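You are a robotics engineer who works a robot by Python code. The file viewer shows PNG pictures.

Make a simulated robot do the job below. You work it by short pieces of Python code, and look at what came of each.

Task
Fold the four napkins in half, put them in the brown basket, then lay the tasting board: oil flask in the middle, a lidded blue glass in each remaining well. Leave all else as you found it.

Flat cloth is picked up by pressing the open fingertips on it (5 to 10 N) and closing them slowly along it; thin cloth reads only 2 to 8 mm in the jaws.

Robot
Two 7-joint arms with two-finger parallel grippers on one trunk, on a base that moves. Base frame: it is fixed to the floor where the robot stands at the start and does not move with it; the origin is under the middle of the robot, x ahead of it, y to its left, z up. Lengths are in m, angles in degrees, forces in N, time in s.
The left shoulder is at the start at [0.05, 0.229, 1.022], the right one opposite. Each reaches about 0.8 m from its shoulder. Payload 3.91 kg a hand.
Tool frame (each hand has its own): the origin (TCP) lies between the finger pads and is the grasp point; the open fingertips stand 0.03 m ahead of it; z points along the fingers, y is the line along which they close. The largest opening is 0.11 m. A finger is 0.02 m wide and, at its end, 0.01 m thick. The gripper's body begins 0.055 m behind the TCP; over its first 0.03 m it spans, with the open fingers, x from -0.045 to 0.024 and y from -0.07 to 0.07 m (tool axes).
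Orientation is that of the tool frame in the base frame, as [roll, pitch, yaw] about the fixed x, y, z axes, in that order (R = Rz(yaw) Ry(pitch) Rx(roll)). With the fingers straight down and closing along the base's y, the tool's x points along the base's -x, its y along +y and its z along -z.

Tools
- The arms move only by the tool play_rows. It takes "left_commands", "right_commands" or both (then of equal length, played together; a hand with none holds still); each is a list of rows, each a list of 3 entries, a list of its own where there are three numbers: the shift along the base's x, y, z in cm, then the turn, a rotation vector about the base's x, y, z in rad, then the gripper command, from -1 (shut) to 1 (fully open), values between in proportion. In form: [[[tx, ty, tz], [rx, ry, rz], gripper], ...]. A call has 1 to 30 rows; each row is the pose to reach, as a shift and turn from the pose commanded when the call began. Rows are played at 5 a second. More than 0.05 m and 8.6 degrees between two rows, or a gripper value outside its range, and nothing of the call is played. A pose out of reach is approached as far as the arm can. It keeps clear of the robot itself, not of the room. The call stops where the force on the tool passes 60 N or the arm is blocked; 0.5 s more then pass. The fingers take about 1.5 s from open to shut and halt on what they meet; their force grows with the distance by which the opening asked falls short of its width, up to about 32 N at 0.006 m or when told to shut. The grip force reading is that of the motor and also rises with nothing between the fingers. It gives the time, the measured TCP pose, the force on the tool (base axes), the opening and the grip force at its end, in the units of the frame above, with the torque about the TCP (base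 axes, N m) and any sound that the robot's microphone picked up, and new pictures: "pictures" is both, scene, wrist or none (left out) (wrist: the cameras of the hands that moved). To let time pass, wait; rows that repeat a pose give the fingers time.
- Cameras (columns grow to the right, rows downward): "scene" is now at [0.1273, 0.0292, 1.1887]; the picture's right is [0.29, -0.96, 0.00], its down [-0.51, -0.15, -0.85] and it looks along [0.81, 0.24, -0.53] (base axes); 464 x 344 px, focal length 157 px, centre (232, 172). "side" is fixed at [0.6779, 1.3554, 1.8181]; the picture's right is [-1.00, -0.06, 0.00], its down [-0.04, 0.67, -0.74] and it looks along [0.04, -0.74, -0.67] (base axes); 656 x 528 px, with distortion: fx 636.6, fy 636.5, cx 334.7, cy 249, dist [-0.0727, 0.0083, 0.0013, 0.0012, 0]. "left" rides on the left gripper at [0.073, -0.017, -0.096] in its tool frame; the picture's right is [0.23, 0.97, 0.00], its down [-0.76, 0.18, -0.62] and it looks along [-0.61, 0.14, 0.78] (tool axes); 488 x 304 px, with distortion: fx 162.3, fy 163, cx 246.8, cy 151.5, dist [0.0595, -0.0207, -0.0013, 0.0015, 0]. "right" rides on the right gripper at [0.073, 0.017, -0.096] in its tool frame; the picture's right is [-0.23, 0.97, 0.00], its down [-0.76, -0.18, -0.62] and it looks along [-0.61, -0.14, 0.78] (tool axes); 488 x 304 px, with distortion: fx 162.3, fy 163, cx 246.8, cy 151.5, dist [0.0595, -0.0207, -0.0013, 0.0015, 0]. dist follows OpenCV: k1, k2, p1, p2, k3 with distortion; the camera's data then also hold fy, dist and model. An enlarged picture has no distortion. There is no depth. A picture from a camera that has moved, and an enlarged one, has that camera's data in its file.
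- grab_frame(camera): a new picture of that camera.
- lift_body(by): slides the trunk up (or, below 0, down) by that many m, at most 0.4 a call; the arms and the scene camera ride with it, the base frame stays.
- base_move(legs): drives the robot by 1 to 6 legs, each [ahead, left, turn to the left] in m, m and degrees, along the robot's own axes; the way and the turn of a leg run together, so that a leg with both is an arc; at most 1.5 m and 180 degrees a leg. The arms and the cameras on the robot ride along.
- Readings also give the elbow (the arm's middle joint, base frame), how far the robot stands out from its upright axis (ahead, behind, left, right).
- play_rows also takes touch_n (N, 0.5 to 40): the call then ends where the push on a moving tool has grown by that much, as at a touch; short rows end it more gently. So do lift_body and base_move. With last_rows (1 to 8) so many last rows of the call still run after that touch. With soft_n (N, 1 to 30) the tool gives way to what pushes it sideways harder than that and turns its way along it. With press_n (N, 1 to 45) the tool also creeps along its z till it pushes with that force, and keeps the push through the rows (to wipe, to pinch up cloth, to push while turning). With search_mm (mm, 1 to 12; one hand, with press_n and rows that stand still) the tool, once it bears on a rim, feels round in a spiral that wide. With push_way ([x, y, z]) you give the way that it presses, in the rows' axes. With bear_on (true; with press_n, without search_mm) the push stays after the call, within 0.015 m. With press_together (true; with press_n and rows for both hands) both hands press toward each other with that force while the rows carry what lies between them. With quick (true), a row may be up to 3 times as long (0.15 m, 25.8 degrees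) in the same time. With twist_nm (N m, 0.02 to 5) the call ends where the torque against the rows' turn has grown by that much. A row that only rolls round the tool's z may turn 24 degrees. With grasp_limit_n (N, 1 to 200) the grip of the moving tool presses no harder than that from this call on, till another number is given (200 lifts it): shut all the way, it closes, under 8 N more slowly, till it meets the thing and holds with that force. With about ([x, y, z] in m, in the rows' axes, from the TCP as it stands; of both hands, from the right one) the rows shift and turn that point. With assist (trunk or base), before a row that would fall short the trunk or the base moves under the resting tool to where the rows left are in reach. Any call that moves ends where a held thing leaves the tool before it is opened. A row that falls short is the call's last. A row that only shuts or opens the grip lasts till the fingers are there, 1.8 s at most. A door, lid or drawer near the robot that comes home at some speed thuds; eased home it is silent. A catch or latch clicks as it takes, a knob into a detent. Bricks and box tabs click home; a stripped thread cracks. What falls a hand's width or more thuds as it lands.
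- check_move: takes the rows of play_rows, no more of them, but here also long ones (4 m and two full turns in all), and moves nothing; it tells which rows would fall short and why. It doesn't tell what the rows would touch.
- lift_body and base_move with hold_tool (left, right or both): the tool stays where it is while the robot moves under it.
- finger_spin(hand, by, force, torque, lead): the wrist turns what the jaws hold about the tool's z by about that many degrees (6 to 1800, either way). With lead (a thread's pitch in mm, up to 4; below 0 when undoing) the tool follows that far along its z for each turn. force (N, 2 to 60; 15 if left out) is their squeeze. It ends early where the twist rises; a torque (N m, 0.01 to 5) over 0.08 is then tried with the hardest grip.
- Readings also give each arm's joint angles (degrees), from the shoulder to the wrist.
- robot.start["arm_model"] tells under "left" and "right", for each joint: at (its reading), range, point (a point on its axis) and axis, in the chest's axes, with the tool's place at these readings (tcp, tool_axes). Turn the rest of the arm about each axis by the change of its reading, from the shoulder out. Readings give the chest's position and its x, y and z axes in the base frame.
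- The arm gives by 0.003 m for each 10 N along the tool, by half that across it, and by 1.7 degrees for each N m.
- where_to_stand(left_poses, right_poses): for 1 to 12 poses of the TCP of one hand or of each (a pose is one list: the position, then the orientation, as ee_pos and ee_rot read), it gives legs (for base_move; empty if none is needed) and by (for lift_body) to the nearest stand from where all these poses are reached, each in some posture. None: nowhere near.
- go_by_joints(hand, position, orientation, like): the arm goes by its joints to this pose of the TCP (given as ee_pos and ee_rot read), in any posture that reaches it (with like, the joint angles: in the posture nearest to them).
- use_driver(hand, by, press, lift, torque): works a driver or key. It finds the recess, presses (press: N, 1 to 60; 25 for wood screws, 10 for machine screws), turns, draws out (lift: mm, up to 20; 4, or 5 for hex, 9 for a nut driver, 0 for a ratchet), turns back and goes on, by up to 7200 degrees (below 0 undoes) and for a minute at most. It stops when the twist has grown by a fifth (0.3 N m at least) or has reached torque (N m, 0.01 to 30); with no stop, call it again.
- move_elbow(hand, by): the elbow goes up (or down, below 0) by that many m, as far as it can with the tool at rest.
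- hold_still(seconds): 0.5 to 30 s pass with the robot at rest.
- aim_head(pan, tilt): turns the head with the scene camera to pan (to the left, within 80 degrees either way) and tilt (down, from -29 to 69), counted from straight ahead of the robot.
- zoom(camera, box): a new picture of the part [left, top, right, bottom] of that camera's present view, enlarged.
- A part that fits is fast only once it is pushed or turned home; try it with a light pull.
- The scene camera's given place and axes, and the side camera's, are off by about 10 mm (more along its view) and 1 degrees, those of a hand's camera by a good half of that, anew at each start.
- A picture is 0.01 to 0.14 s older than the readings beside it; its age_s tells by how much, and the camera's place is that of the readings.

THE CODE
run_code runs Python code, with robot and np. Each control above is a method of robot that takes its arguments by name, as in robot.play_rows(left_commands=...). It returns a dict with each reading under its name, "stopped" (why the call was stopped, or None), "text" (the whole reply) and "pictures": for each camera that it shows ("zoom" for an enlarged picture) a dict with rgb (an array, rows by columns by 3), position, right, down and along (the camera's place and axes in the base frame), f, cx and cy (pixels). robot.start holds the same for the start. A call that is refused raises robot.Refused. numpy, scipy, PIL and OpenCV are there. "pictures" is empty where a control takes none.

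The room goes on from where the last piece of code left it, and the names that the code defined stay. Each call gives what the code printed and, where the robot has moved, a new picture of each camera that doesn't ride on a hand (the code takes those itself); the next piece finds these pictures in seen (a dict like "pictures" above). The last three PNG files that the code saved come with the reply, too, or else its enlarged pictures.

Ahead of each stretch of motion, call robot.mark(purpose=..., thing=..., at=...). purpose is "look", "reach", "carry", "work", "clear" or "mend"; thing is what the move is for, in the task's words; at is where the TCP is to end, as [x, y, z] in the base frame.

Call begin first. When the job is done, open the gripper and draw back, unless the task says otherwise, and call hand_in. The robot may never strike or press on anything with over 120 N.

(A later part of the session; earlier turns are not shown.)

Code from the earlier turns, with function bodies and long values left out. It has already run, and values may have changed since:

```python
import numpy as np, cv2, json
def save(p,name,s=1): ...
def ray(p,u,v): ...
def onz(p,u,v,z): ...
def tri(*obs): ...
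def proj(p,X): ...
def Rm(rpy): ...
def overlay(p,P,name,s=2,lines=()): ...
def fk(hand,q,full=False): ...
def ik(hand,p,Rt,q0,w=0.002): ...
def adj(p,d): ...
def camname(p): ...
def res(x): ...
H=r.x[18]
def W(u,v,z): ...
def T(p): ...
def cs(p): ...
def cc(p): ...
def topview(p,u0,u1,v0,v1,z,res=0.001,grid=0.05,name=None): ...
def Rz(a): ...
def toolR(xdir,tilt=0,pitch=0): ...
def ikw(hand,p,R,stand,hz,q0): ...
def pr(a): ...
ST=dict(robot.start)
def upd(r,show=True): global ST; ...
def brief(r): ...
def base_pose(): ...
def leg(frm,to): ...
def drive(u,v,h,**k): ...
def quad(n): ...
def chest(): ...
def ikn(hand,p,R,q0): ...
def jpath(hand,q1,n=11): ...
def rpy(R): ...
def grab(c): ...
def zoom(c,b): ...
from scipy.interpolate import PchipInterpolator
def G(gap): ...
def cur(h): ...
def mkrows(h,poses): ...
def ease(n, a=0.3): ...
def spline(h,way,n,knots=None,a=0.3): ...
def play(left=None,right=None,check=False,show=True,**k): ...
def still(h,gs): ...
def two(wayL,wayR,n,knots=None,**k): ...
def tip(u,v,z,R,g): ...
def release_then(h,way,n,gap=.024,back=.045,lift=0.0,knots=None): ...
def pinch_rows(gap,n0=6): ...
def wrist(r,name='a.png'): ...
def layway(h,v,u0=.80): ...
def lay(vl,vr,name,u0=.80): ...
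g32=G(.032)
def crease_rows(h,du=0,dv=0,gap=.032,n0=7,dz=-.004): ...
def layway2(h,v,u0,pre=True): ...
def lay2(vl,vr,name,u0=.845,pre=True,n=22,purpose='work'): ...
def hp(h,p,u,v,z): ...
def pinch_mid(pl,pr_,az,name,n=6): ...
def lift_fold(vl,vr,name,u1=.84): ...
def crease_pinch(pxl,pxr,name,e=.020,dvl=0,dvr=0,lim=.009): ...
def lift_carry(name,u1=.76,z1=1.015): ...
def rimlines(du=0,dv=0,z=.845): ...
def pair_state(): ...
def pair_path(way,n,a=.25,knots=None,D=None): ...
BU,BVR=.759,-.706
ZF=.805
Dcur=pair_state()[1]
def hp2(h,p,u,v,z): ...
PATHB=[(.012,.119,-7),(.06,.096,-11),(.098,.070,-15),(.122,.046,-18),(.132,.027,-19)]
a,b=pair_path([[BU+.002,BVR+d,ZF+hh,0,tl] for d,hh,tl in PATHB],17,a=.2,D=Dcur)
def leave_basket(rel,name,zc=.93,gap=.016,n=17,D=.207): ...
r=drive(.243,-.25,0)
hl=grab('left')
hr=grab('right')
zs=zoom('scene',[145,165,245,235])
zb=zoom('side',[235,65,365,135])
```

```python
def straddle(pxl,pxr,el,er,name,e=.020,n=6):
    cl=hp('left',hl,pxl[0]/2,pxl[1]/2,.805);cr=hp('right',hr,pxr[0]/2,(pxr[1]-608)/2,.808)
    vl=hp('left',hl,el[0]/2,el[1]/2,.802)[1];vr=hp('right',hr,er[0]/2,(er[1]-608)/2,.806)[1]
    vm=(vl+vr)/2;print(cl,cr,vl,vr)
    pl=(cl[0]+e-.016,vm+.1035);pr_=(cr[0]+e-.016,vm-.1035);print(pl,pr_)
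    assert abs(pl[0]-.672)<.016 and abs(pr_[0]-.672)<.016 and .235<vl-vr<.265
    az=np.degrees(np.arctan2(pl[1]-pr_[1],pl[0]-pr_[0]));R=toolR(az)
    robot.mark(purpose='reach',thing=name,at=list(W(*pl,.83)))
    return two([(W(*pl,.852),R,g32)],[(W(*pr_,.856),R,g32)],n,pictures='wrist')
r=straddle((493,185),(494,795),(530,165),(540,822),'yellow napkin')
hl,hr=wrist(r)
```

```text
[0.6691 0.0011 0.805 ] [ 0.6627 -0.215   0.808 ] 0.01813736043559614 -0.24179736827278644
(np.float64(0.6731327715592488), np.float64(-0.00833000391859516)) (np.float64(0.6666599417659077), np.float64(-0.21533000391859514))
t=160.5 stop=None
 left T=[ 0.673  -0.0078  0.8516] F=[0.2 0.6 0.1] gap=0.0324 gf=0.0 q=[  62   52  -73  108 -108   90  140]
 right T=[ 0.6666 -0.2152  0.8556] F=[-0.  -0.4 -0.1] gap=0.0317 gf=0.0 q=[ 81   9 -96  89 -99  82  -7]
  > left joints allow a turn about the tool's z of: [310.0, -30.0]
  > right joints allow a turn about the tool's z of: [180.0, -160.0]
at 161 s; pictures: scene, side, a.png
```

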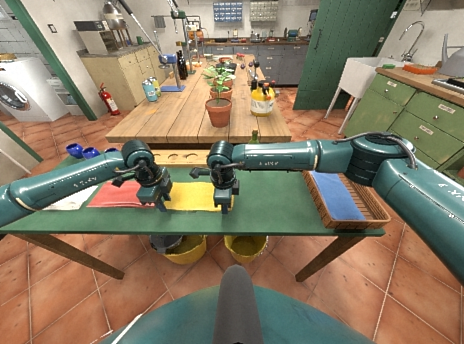

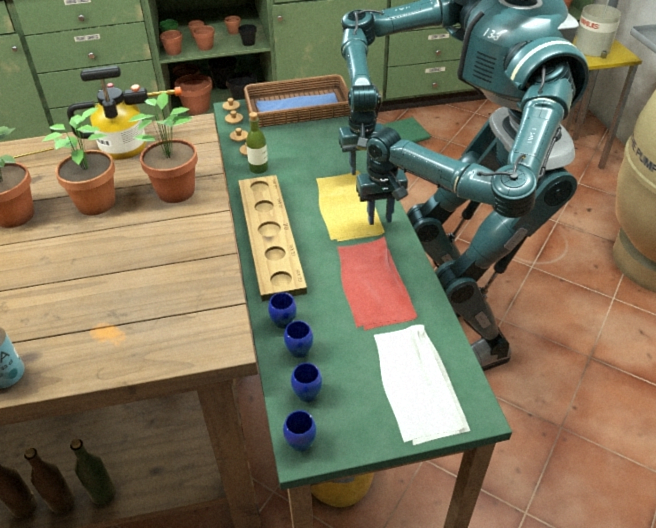

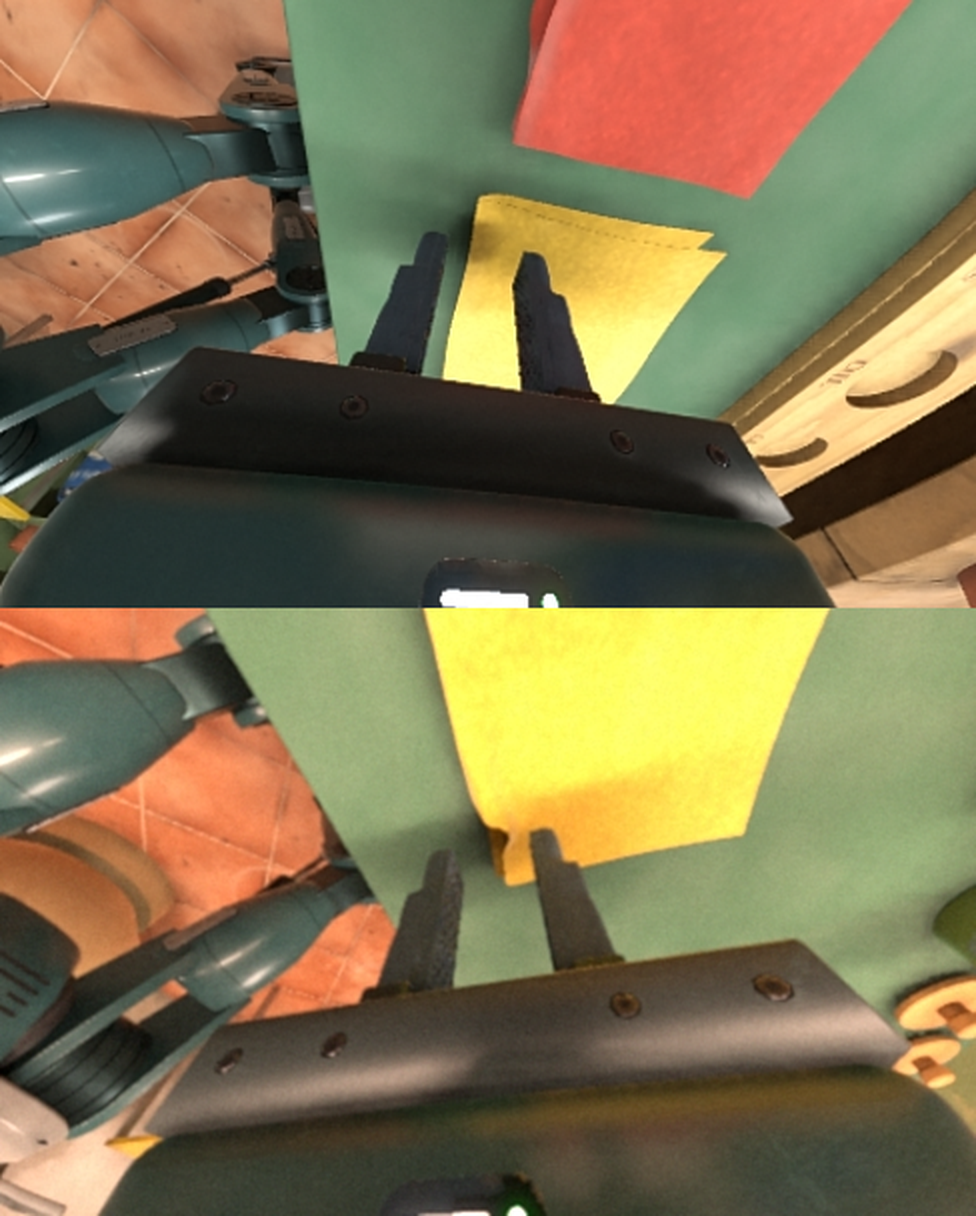

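```python
r=crease_pinch((473,226),(489,835),'yellow napkin',e=.020)
hl,hr=wrist(r)
assert r['stopped'] is None and r['left_finger_gap']>.0012 and r['right_finger_gap']>.0012
r=lift_carry('yellow napkin',u1=.75)
hl,hr=wrist(r,'d.png')
save(zoom('scene',[115,105,255,215]),'c.png',2)
save(zoom('side',[270,110,410,240]),'b.png',1.5)
```

```text
[0.6673 0.0012 0.804 ] [ 0.665  -0.2108  0.808 ] -0.0017568807363974592 0.0023797800003025893
t=164.3 stop=None
 left T=[ 0.6838 -0.0086  0.8304] F=[-4.  -0.4  6.5] gap=0.0029 gf=3.0 q=[  60   50  -74  103 -110   88  138]
 right T=[ 0.6812 -0.2145  0.8341] F=[-3.2  0.3  5.9] gap=0.0024 gf=7.4 q=[ 79   8 -98  83 -99  80 -11]
  > left joints allow a turn about the tool's z of: [310.0, -30.0]
  > right joints allow a turn about the tool's z of: [210.0, -160.0]
t=167.7 stop=None
 left T=[ 0.7519 -0.0089  1.0126] F=[ 0.1 -0.  -0.3] gap=0.0019 gf=31.7 q=[ 87  43 -74  89 -92 104 134]
 right T=[ 0.7522 -0.2143  1.0168] F=[-0.4  0.2 -0.1] gap=0.0024 gf=6.5 q=[ 96   4 -86  68 -86  96 -25]
  > left joints allow a turn about the tool's z of: [300.0, -40.0]
  > right joints allow a turn about the tool's z of: [200.0, -140.0]
at 168 s; pictures: scene, side, d.png, c.png, b.png
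```

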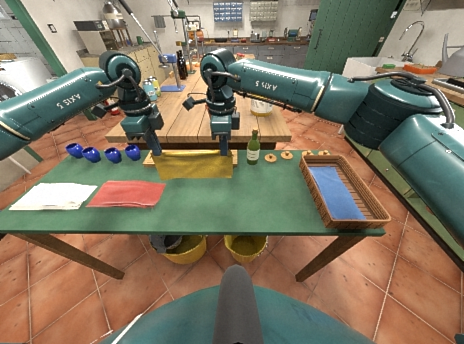

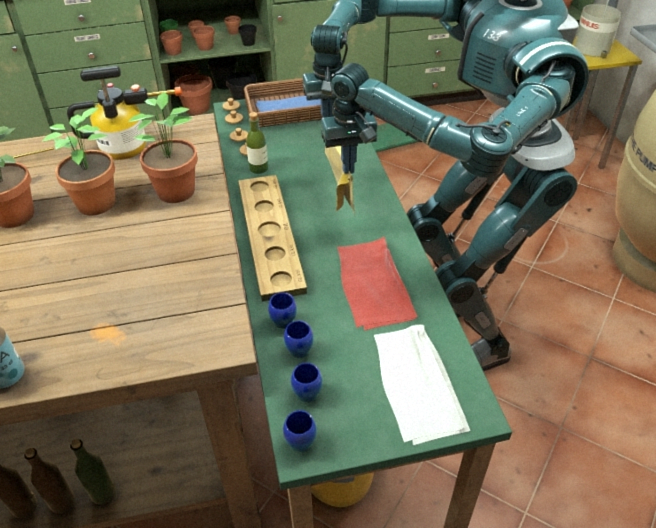

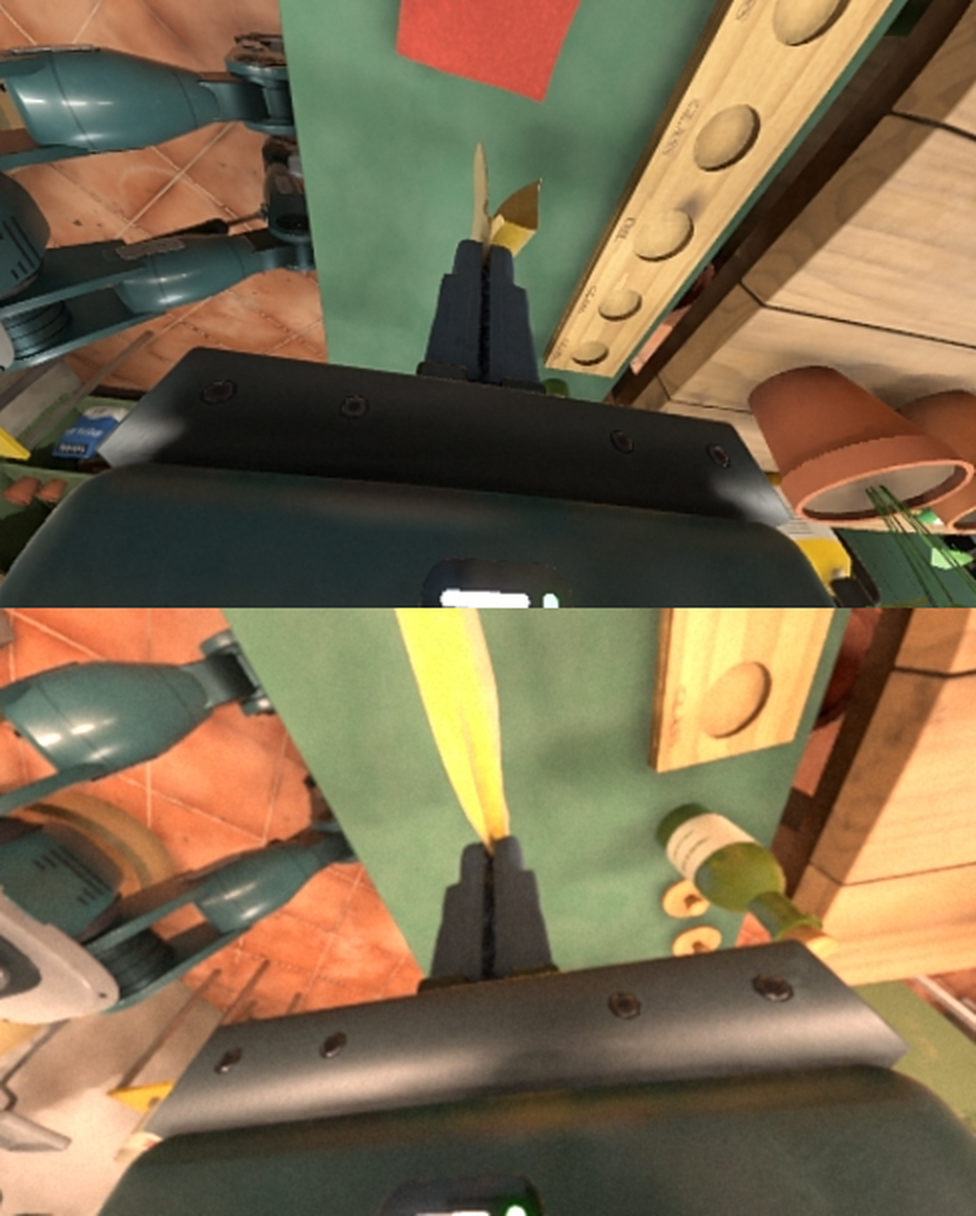

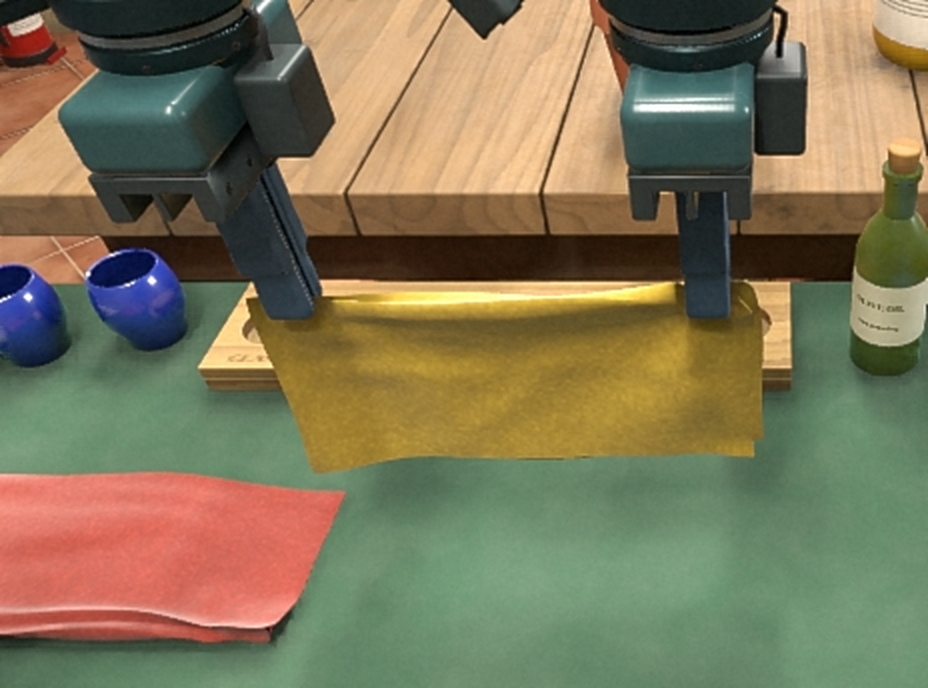

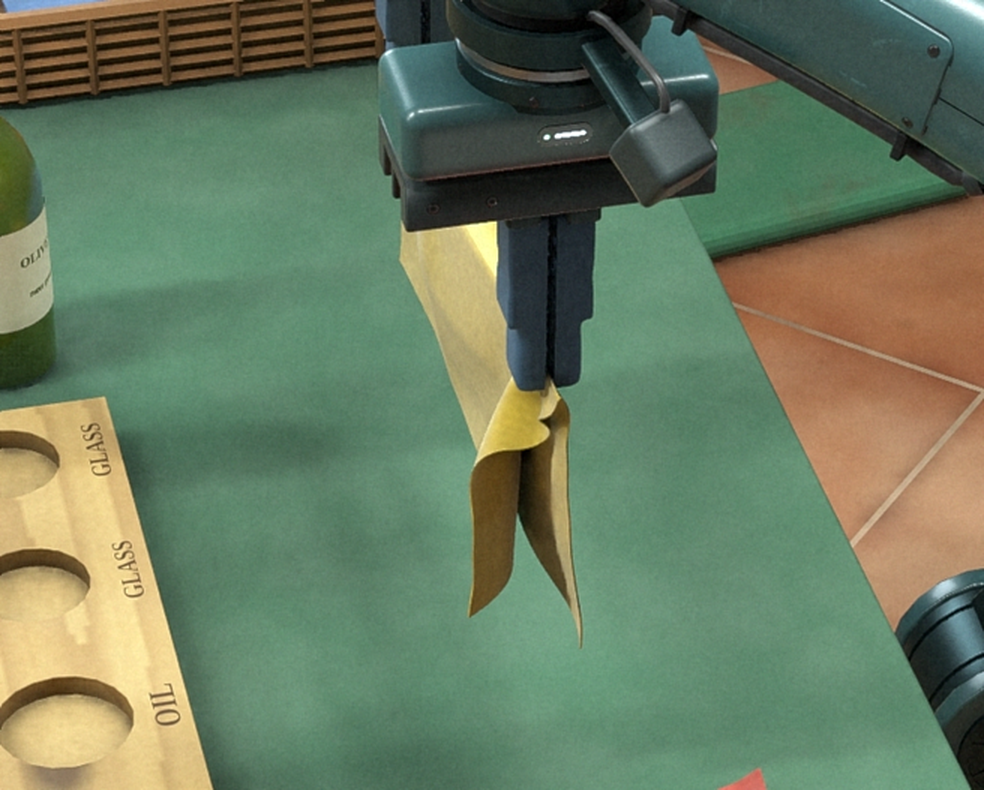

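```python
STC=(.31,-.57,-20)
ql=ST['left_joint angles'][:6]+[70];qr=ST['right_joint angles'][:6]+[30]
for d,hh,tl in [(-.04,.143,-4)]+PATHB[2:]:
    R=toolR(0,tl)
    a=ikw('left',tip(BU+.1035,BVR+d,.803+hh,R,0)[0],R,STC,1.1414,ql);b=ikw('right',tip(BU-.1035,BVR+d,.807+hh,R,0)[0],R,STC,1.1414,qr);ql=a[0];qr=b[0]
    print(d,pr(a),'|',pr(b));assert a[1]<.002 and b[1]<.002
robot.mark(purpose='carry',thing='yellow napkin',at=list(W(.8625,-.565,.865)))
r=drive(*STC)
zb=zoom('scene',[120,130,290,270]);save(zb,'c.png',2)
topview(cc(zb),.58,.95,-.76,-.50,.845,res=.0004,grid=.02,name='b.png')
hl=grab('left');hr=grab('right');wrist({'pictures':{'left':hl,'right':hr}});print(pair_state())
```

```text
-0.04 [ 87   7 -78  56 -98  94  68] e=0.000 0.0 [ 0.73 -0.46  1.13] | [ 94  23 -89 110 -87  95  67] e=0.000 0.0 [ 0.52 -1.    1.16]
0.098 [ 73  39 -75  88 -97  80  66] e=0.000 0.0 [ 0.73 -0.28  1.07] | [ 89  -9 -98  91 -94  97  81] e=0.000 0.0 [ 0.59 -0.84  1.13]
0.122 [ 69  45 -74  90 -97  74  63] e=0.000 0.0 [ 0.71 -0.26  1.06] | [  86  -16 -101   84  -95   97   81] e=0.000 0.0 [ 0.59 -0.8   1.12]
0.132 [ 66  46 -75  90 -97  71  61] e=0.000 0.0 [ 0.71 -0.25  1.05] | [  84  -19 -104   80  -97   96   81] e=0.000 0.0 [ 0.59 -0.79  1.11]
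leg [  0.122  -0.303 -20.6  ]
t=171.7 stop=None
 left T=[ 0.8713 -0.5203  1.0126] F=[-0.1 -0.2  0. ] gap=0.0019 gf=32.6 q=[ 87  43 -74  89 -92 104 135]
 right T=[ 0.799  -0.7131  1.0163] F=[ 0.4  0.2 -0.1] gap=0.0024 gf=7.0 q=[ 96   4 -86  68 -86  96 -25]
base [  0.3132  -0.5654 -19.8   ] chest [0.4609, -0.4539, 1.1384]
(array([ 0.8352, -0.6168,  0.9845, 69.4598, -0.2005]), np.float64(0.2057338722066218))
at 172 s; pictures: scene, side, c.png, b.png, a.png
```

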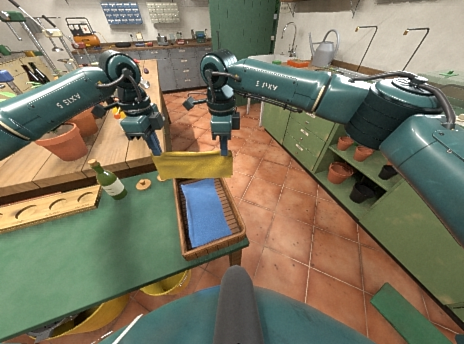

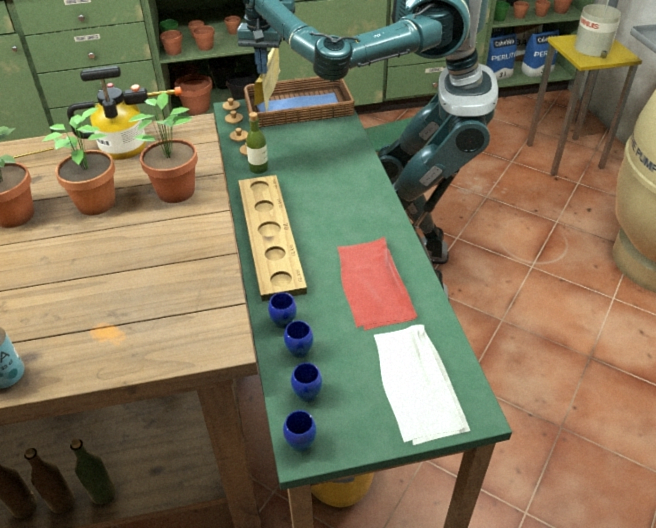

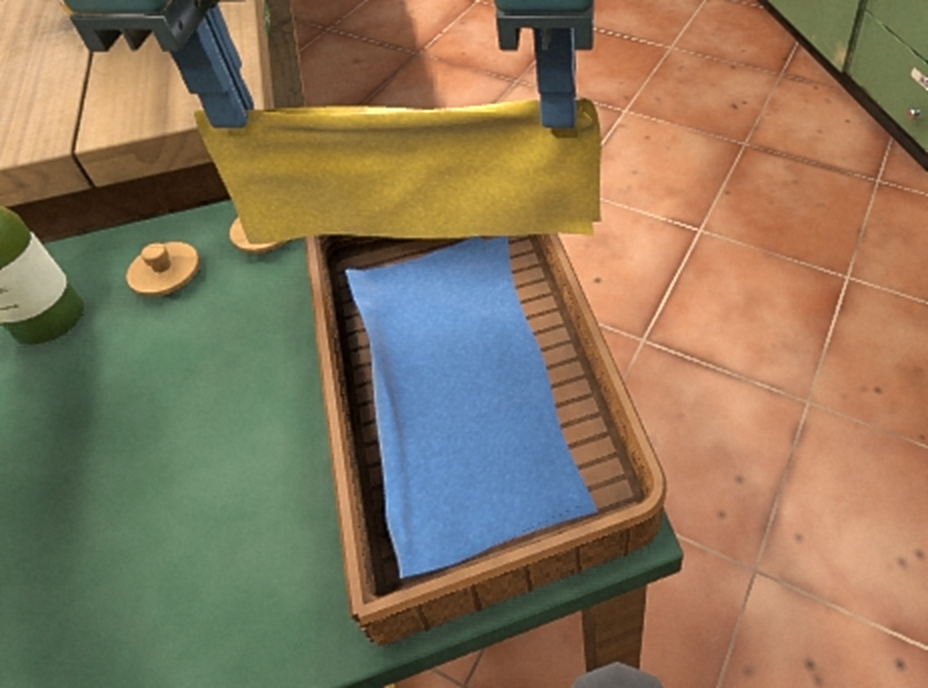

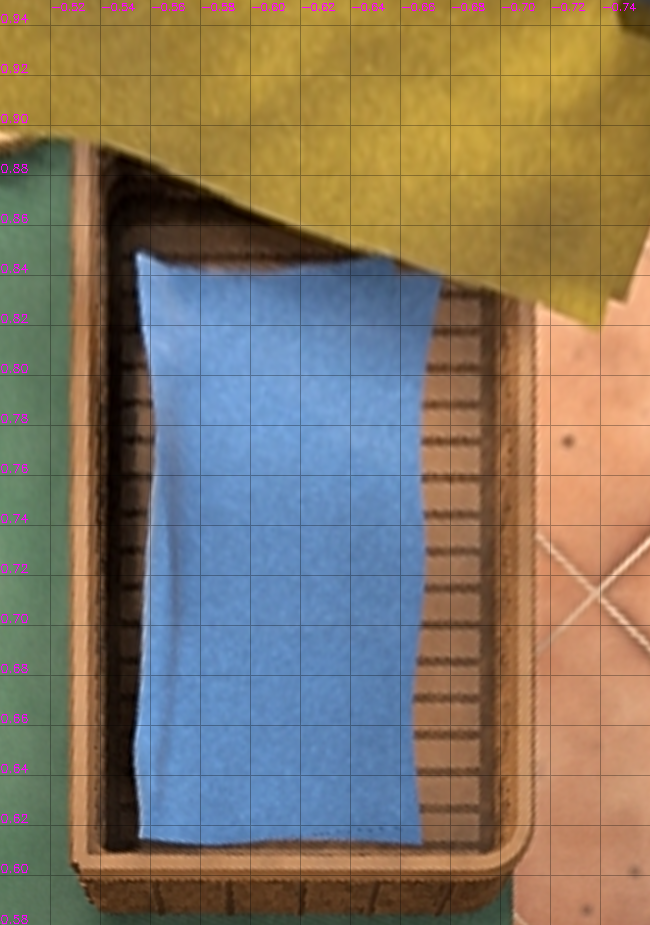

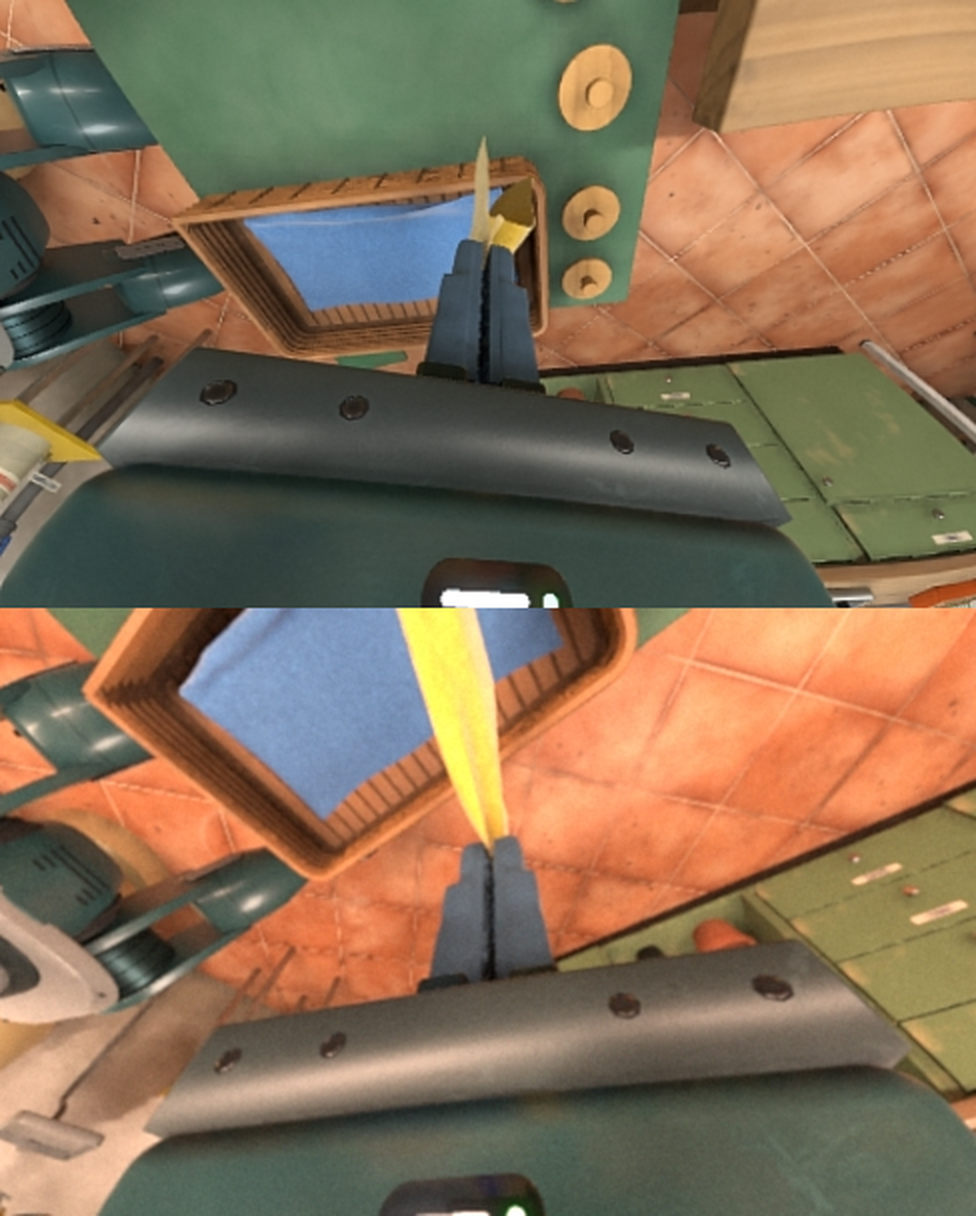

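```python
def into_basket(name,dz,dend=.127,BVR=-.706,BU=.761):
    s0,D=pair_state()
    a,b=pair_path([[(s0[0]+BU*2)/3,min(s0[1],BVR-.02),.985,s0[3]*.3,-1],[BU,BVR-.045,.975,2,-3],[BU,BVR-.04,ZF+.143,0,-4]],16,D=D,knots=[0,.58,.86,1],a=.25)
    c=play(a,b,check=True);assert 'every row' in c['text']
    robot.mark(purpose='carry',thing=name,at=list(W(BU+D/2,BVR+dend+.01,ZF+.056+dz)))
    r=play(a,b,show=False);assert r['stopped'] is None
    P=[(.012,.119,-7),(.06,.096+dz*.3,-11),(.096,.070+dz*.6,-15),(dend-.009,.046+dz*.9,-18),(dend,.027+dz,-19)]
    a,b=pair_path([[BU,BVR+d,ZF+hh,0,tl] for d,hh,tl in P],17,a=.2,D=D)
    c=play(a,b,check=True);assert 'every row' in c['text']
    r=play(a,b,pictures='wrist');print(pair_state());return r
r=into_basket('yellow napkin',.005)
hl,hr=wrist(r)
save(zoom('scene',[140,140,280,270]),'c.png',2)
save(zoom('side',[235,45,375,150]),'b.png',1.5)
```

```text
every row is in reach
every row is in reach
t=179.9 stop=None
 left T=[ 0.8637 -0.5693  0.8643] F=[-1.9  0.6  0.2] gap=0.0019 gf=31.9 q=[ 68  45 -75  90 -96  72  61]
 right T=[ 0.6581 -0.5702  0.8671] F=[ 1.9 -0.4  0.2] gap=0.0024 gf=6.6 q=[  87  -18 -104   82  -94   95   81]
  > left joints allow a turn about the tool's z of: [230.0, -110.0]
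  > right joints allow a turn about the tool's z of: [90.0, -250.0]
(array([  0.7608,  -0.5795,   0.8373,   0.2986, -18.7967]), np.float64(0.20538368627858583))
at 180 s; pictures: scene, side, a.png, c.png, b.png
```

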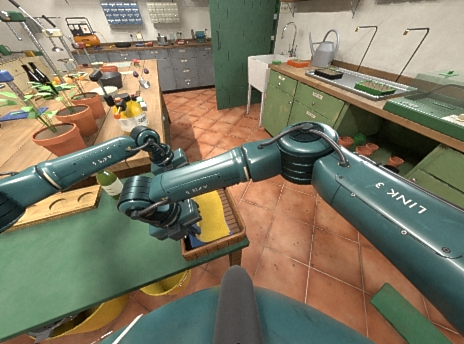

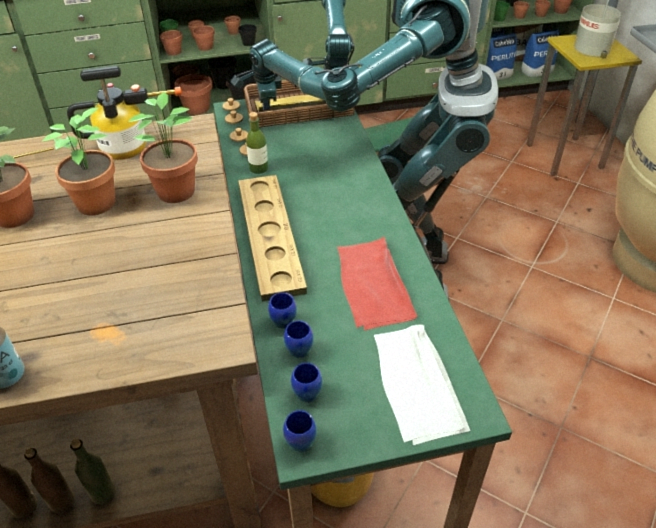

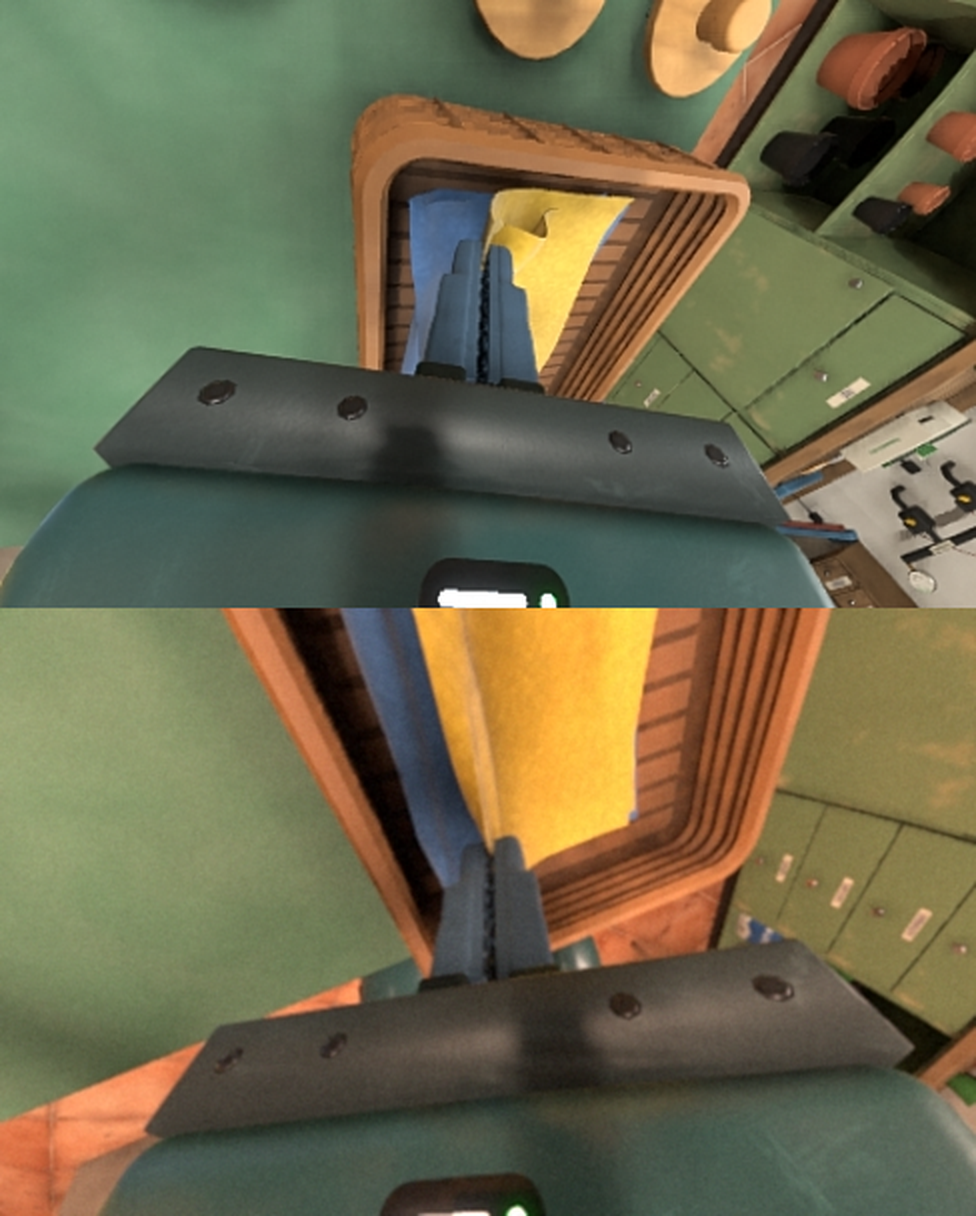

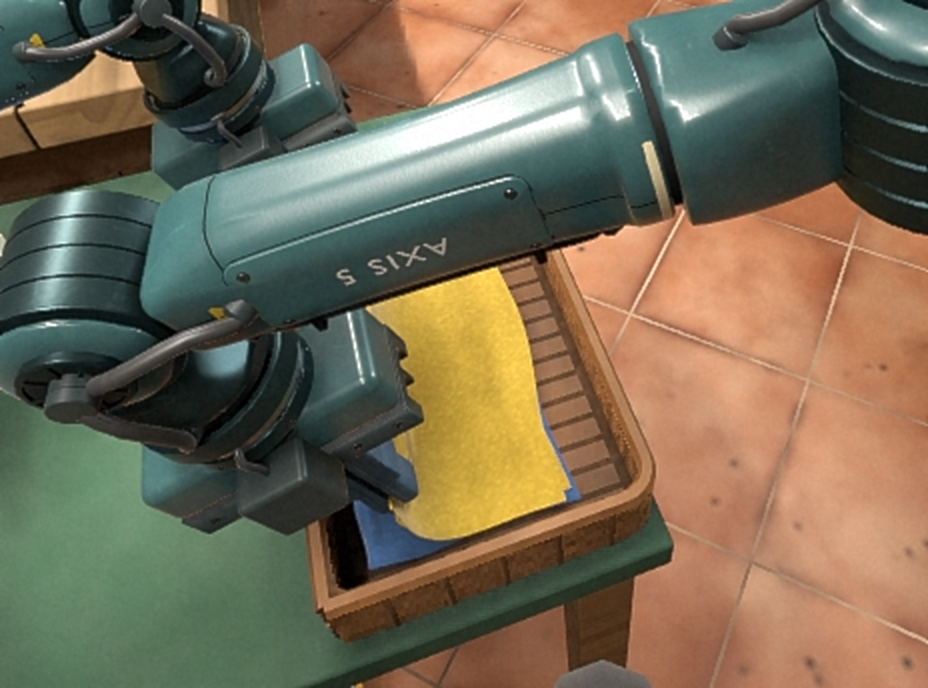

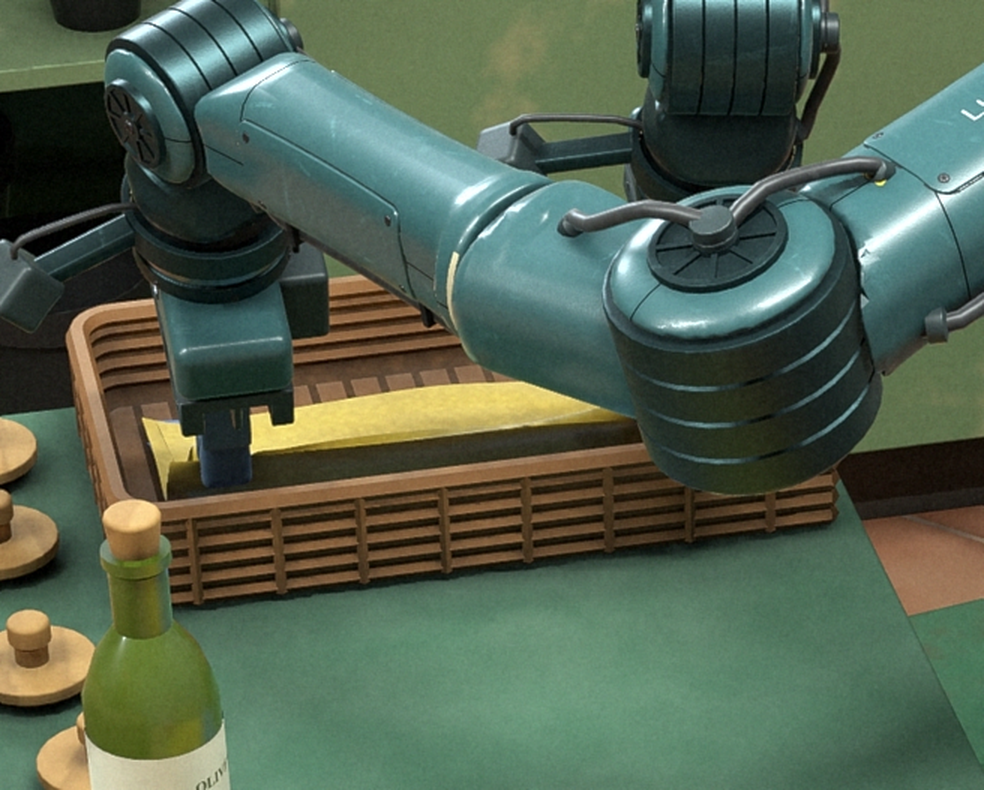

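```python
def leave_basket(rel,name,zc=.93,gap=.016,n=17,pre=(0,0)):
    bu,bv,bh=base_pose();m=np.array([bu,bv])+Rz(bh)[:2,:2]@np.array(rel);az=90+bh
    s0,D0=pair_state();A=[];B=[];sh=W(0,pre[0],pre[1])
    (pl,Rl),(pr_,Rr_)=cur('left'),cur('right')
    if any(pre):
        for f in(.35,.8,1,1): A.append((pl+sh*f,Rl,-1));B.append((pr_+sh*f,Rr_,-1))
    s0=s0+[0,pre[0],pre[1],0,0];ax=T(Rl[:,2])
    X=np.array([s0,s0+np.r_[-.045*ax,0,0],[(s0[0]+m[0])/2,(s0[1]+.015+m[1])/2,zc-.030,az*.4,-7],[m[0],m[1],zc-.028,az,0]])
    kn=[0,.2,.53,1];s=np.clip(ease(n,.25),0,1);Y=PchipInterpolator(kn,X)(s);gg=np.interp(s,kn,[G(gap),G(gap),g32,g32])
    A.append((pl+sh,Rl,G(gap)));B.append((pr_+sh,Rr_,G(gap)))
    for (u,v,z,a_,tl),g_ in zip(Y,gg):
        R=toolR(a_,tl);e=np.array([np.cos(np.radians(a_)),np.sin(np.radians(a_))])*D0/2
        A.append(tip(u+e[0],v+e[1],z-.002,R,g_));B.append(tip(u-e[0],v-e[1],z+.002,R,g_))
    c=play(A,B,check=True);assert 'every row' in c['text']
    robot.mark(purpose='clear',thing=name,at=list(A[-1][0]))
    return play(A,B,pictures='wrist')
r=leave_basket((.44,.14),'yellow napkin',pre=(.007,-.009))
hl,hr=wrist(r)
save(zoom('scene',[140,140,280,270]),'c.png',2)
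save(zoom('side',[235,45,375,150]),'b.png',1.5)
```

```text
every row is in reach
t=185.0 stop=None
 left T=[ 0.81   -0.4858  0.9299] F=[0.3 0.4 0. ] gap=0.0322 gf=0.1 q=[ 75  54 -74 108 -98  96 142]
 right T=[ 0.7402 -0.6792  0.9346] F=[-0.3 -0.3  0.2] gap=0.0319 gf=0.1 q=[ 90   7 -93  85 -89  87 -12]
  > left joints allow a turn about the tool's z of: [310.0, -30.0]
  > right joints allow a turn about the tool's z of: [180.0, -160.0]
at 185 s; pictures: scene, side, a.png, c.png, b.png
```

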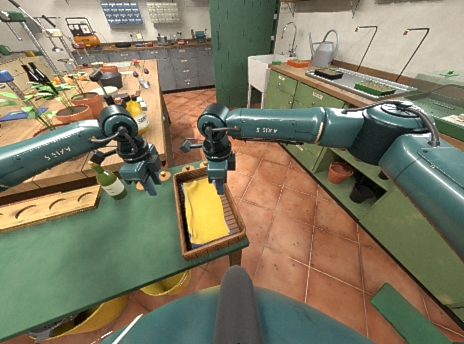

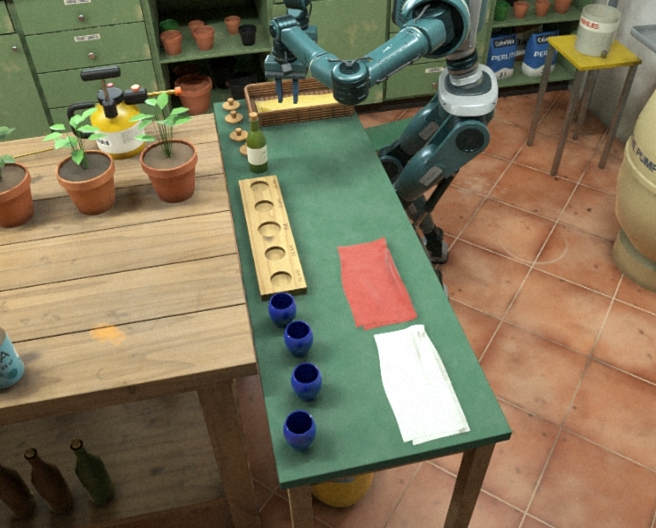

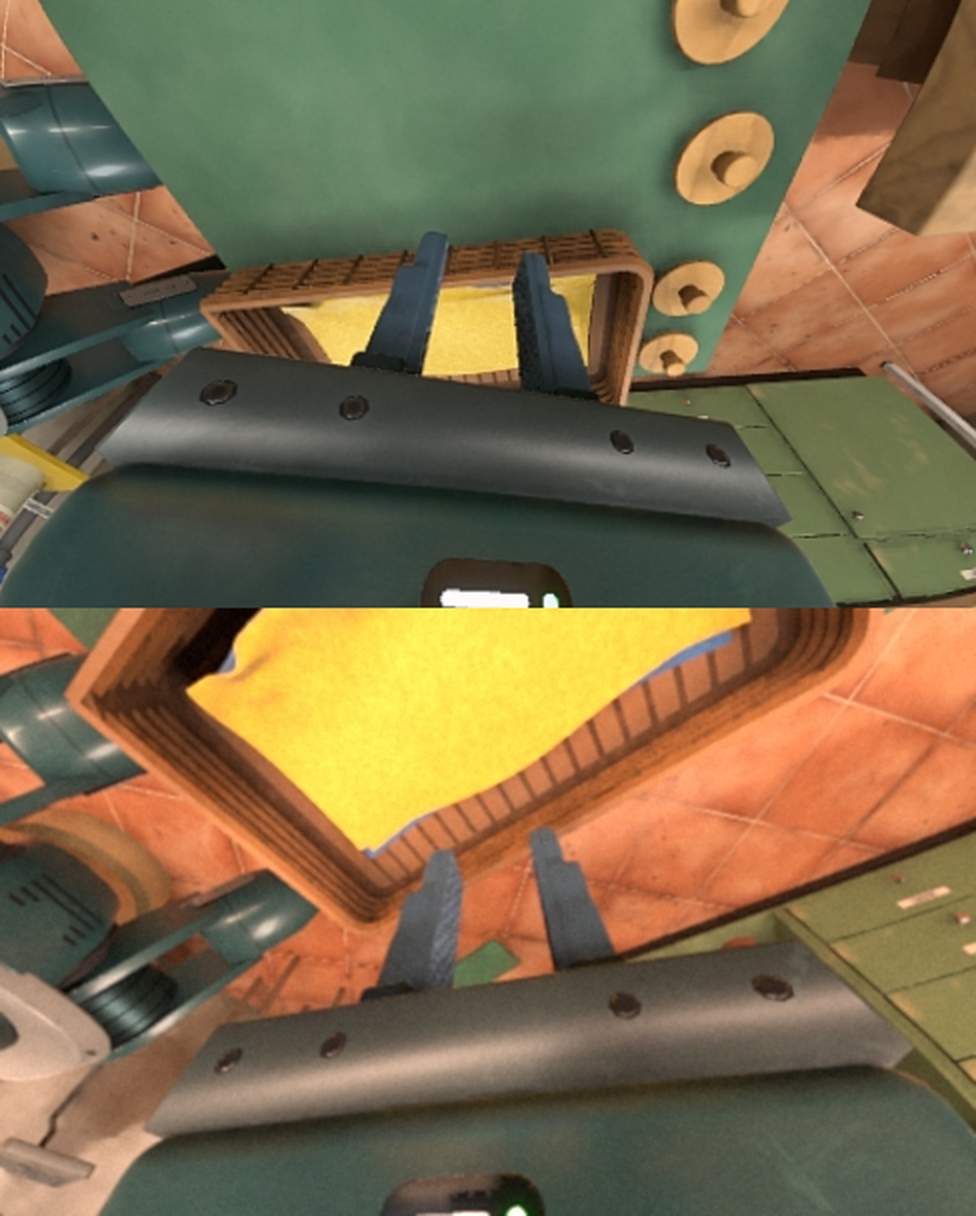

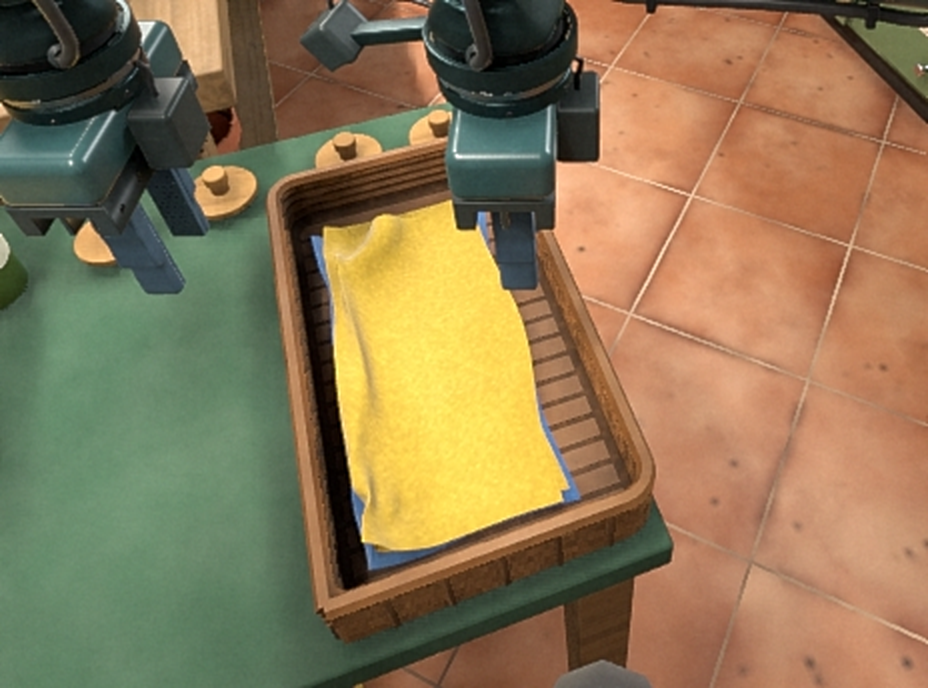

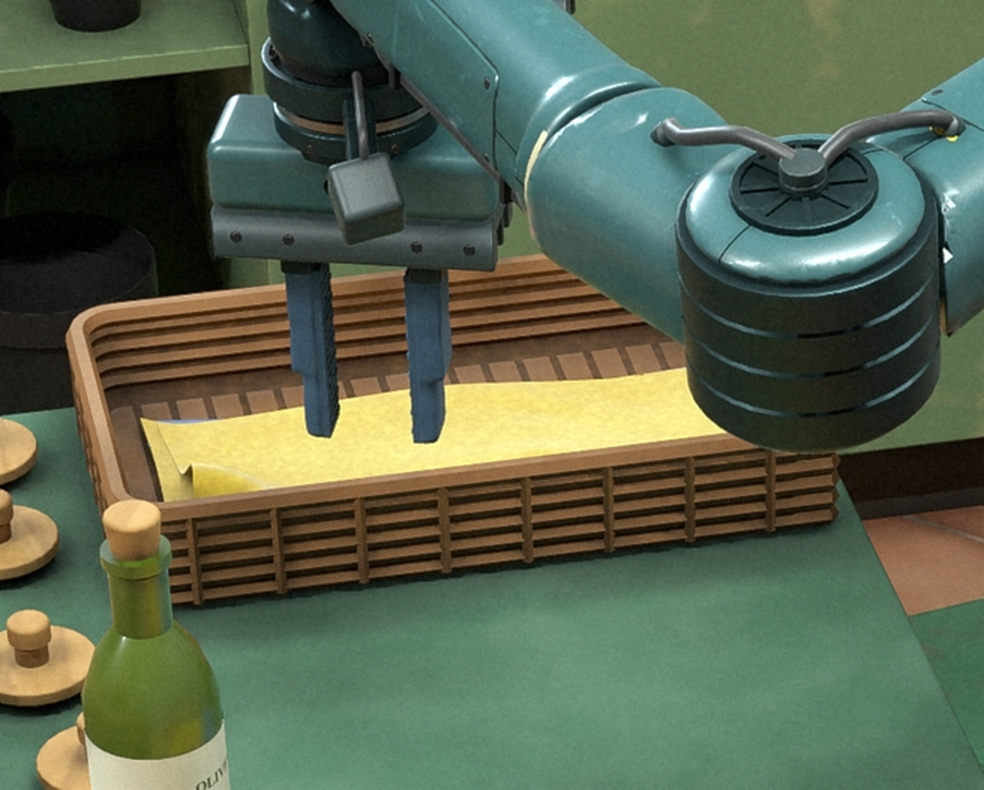

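```python
robot.mark(purpose='reach',thing='red napkin',at=list(W(.682,.264,.83)))
r=drive(.243,.022,0)
hl=grab('left');hr=grab('right');wrist({'pictures':{'left':hl,'right':hr}})
zs=zoom('scene',[145,165,245,235]);topview(cc(zs),.62,.83,.0,.32,H+.004,res=.00035,grid=.02,name='b.png')
zb=zoom('side',[235,65,365,135]);save(zb,'c.png',1.5)
```

```text
leg [-0.171  0.57  19.8  ]
t=190.5 stop=None
 left T=[0.6841 0.2619 0.9294] F=[0.2 0.6 0. ] gap=0.0322 gf=0.1 q=[ 75  54 -74 108 -98  96 142]
 right T=[0.6846 0.0567 0.9343] F=[ 0.1 -0.6  0.1] gap=0.0319 gf=0.1 q=[ 90   7 -93  86 -89  87 -12]
base [0.2453 0.0175 0.    ] chest [0.23, 0.0841, 1.1388]
at 190 s; pictures: scene, side, a.png, b.png, c.png
```

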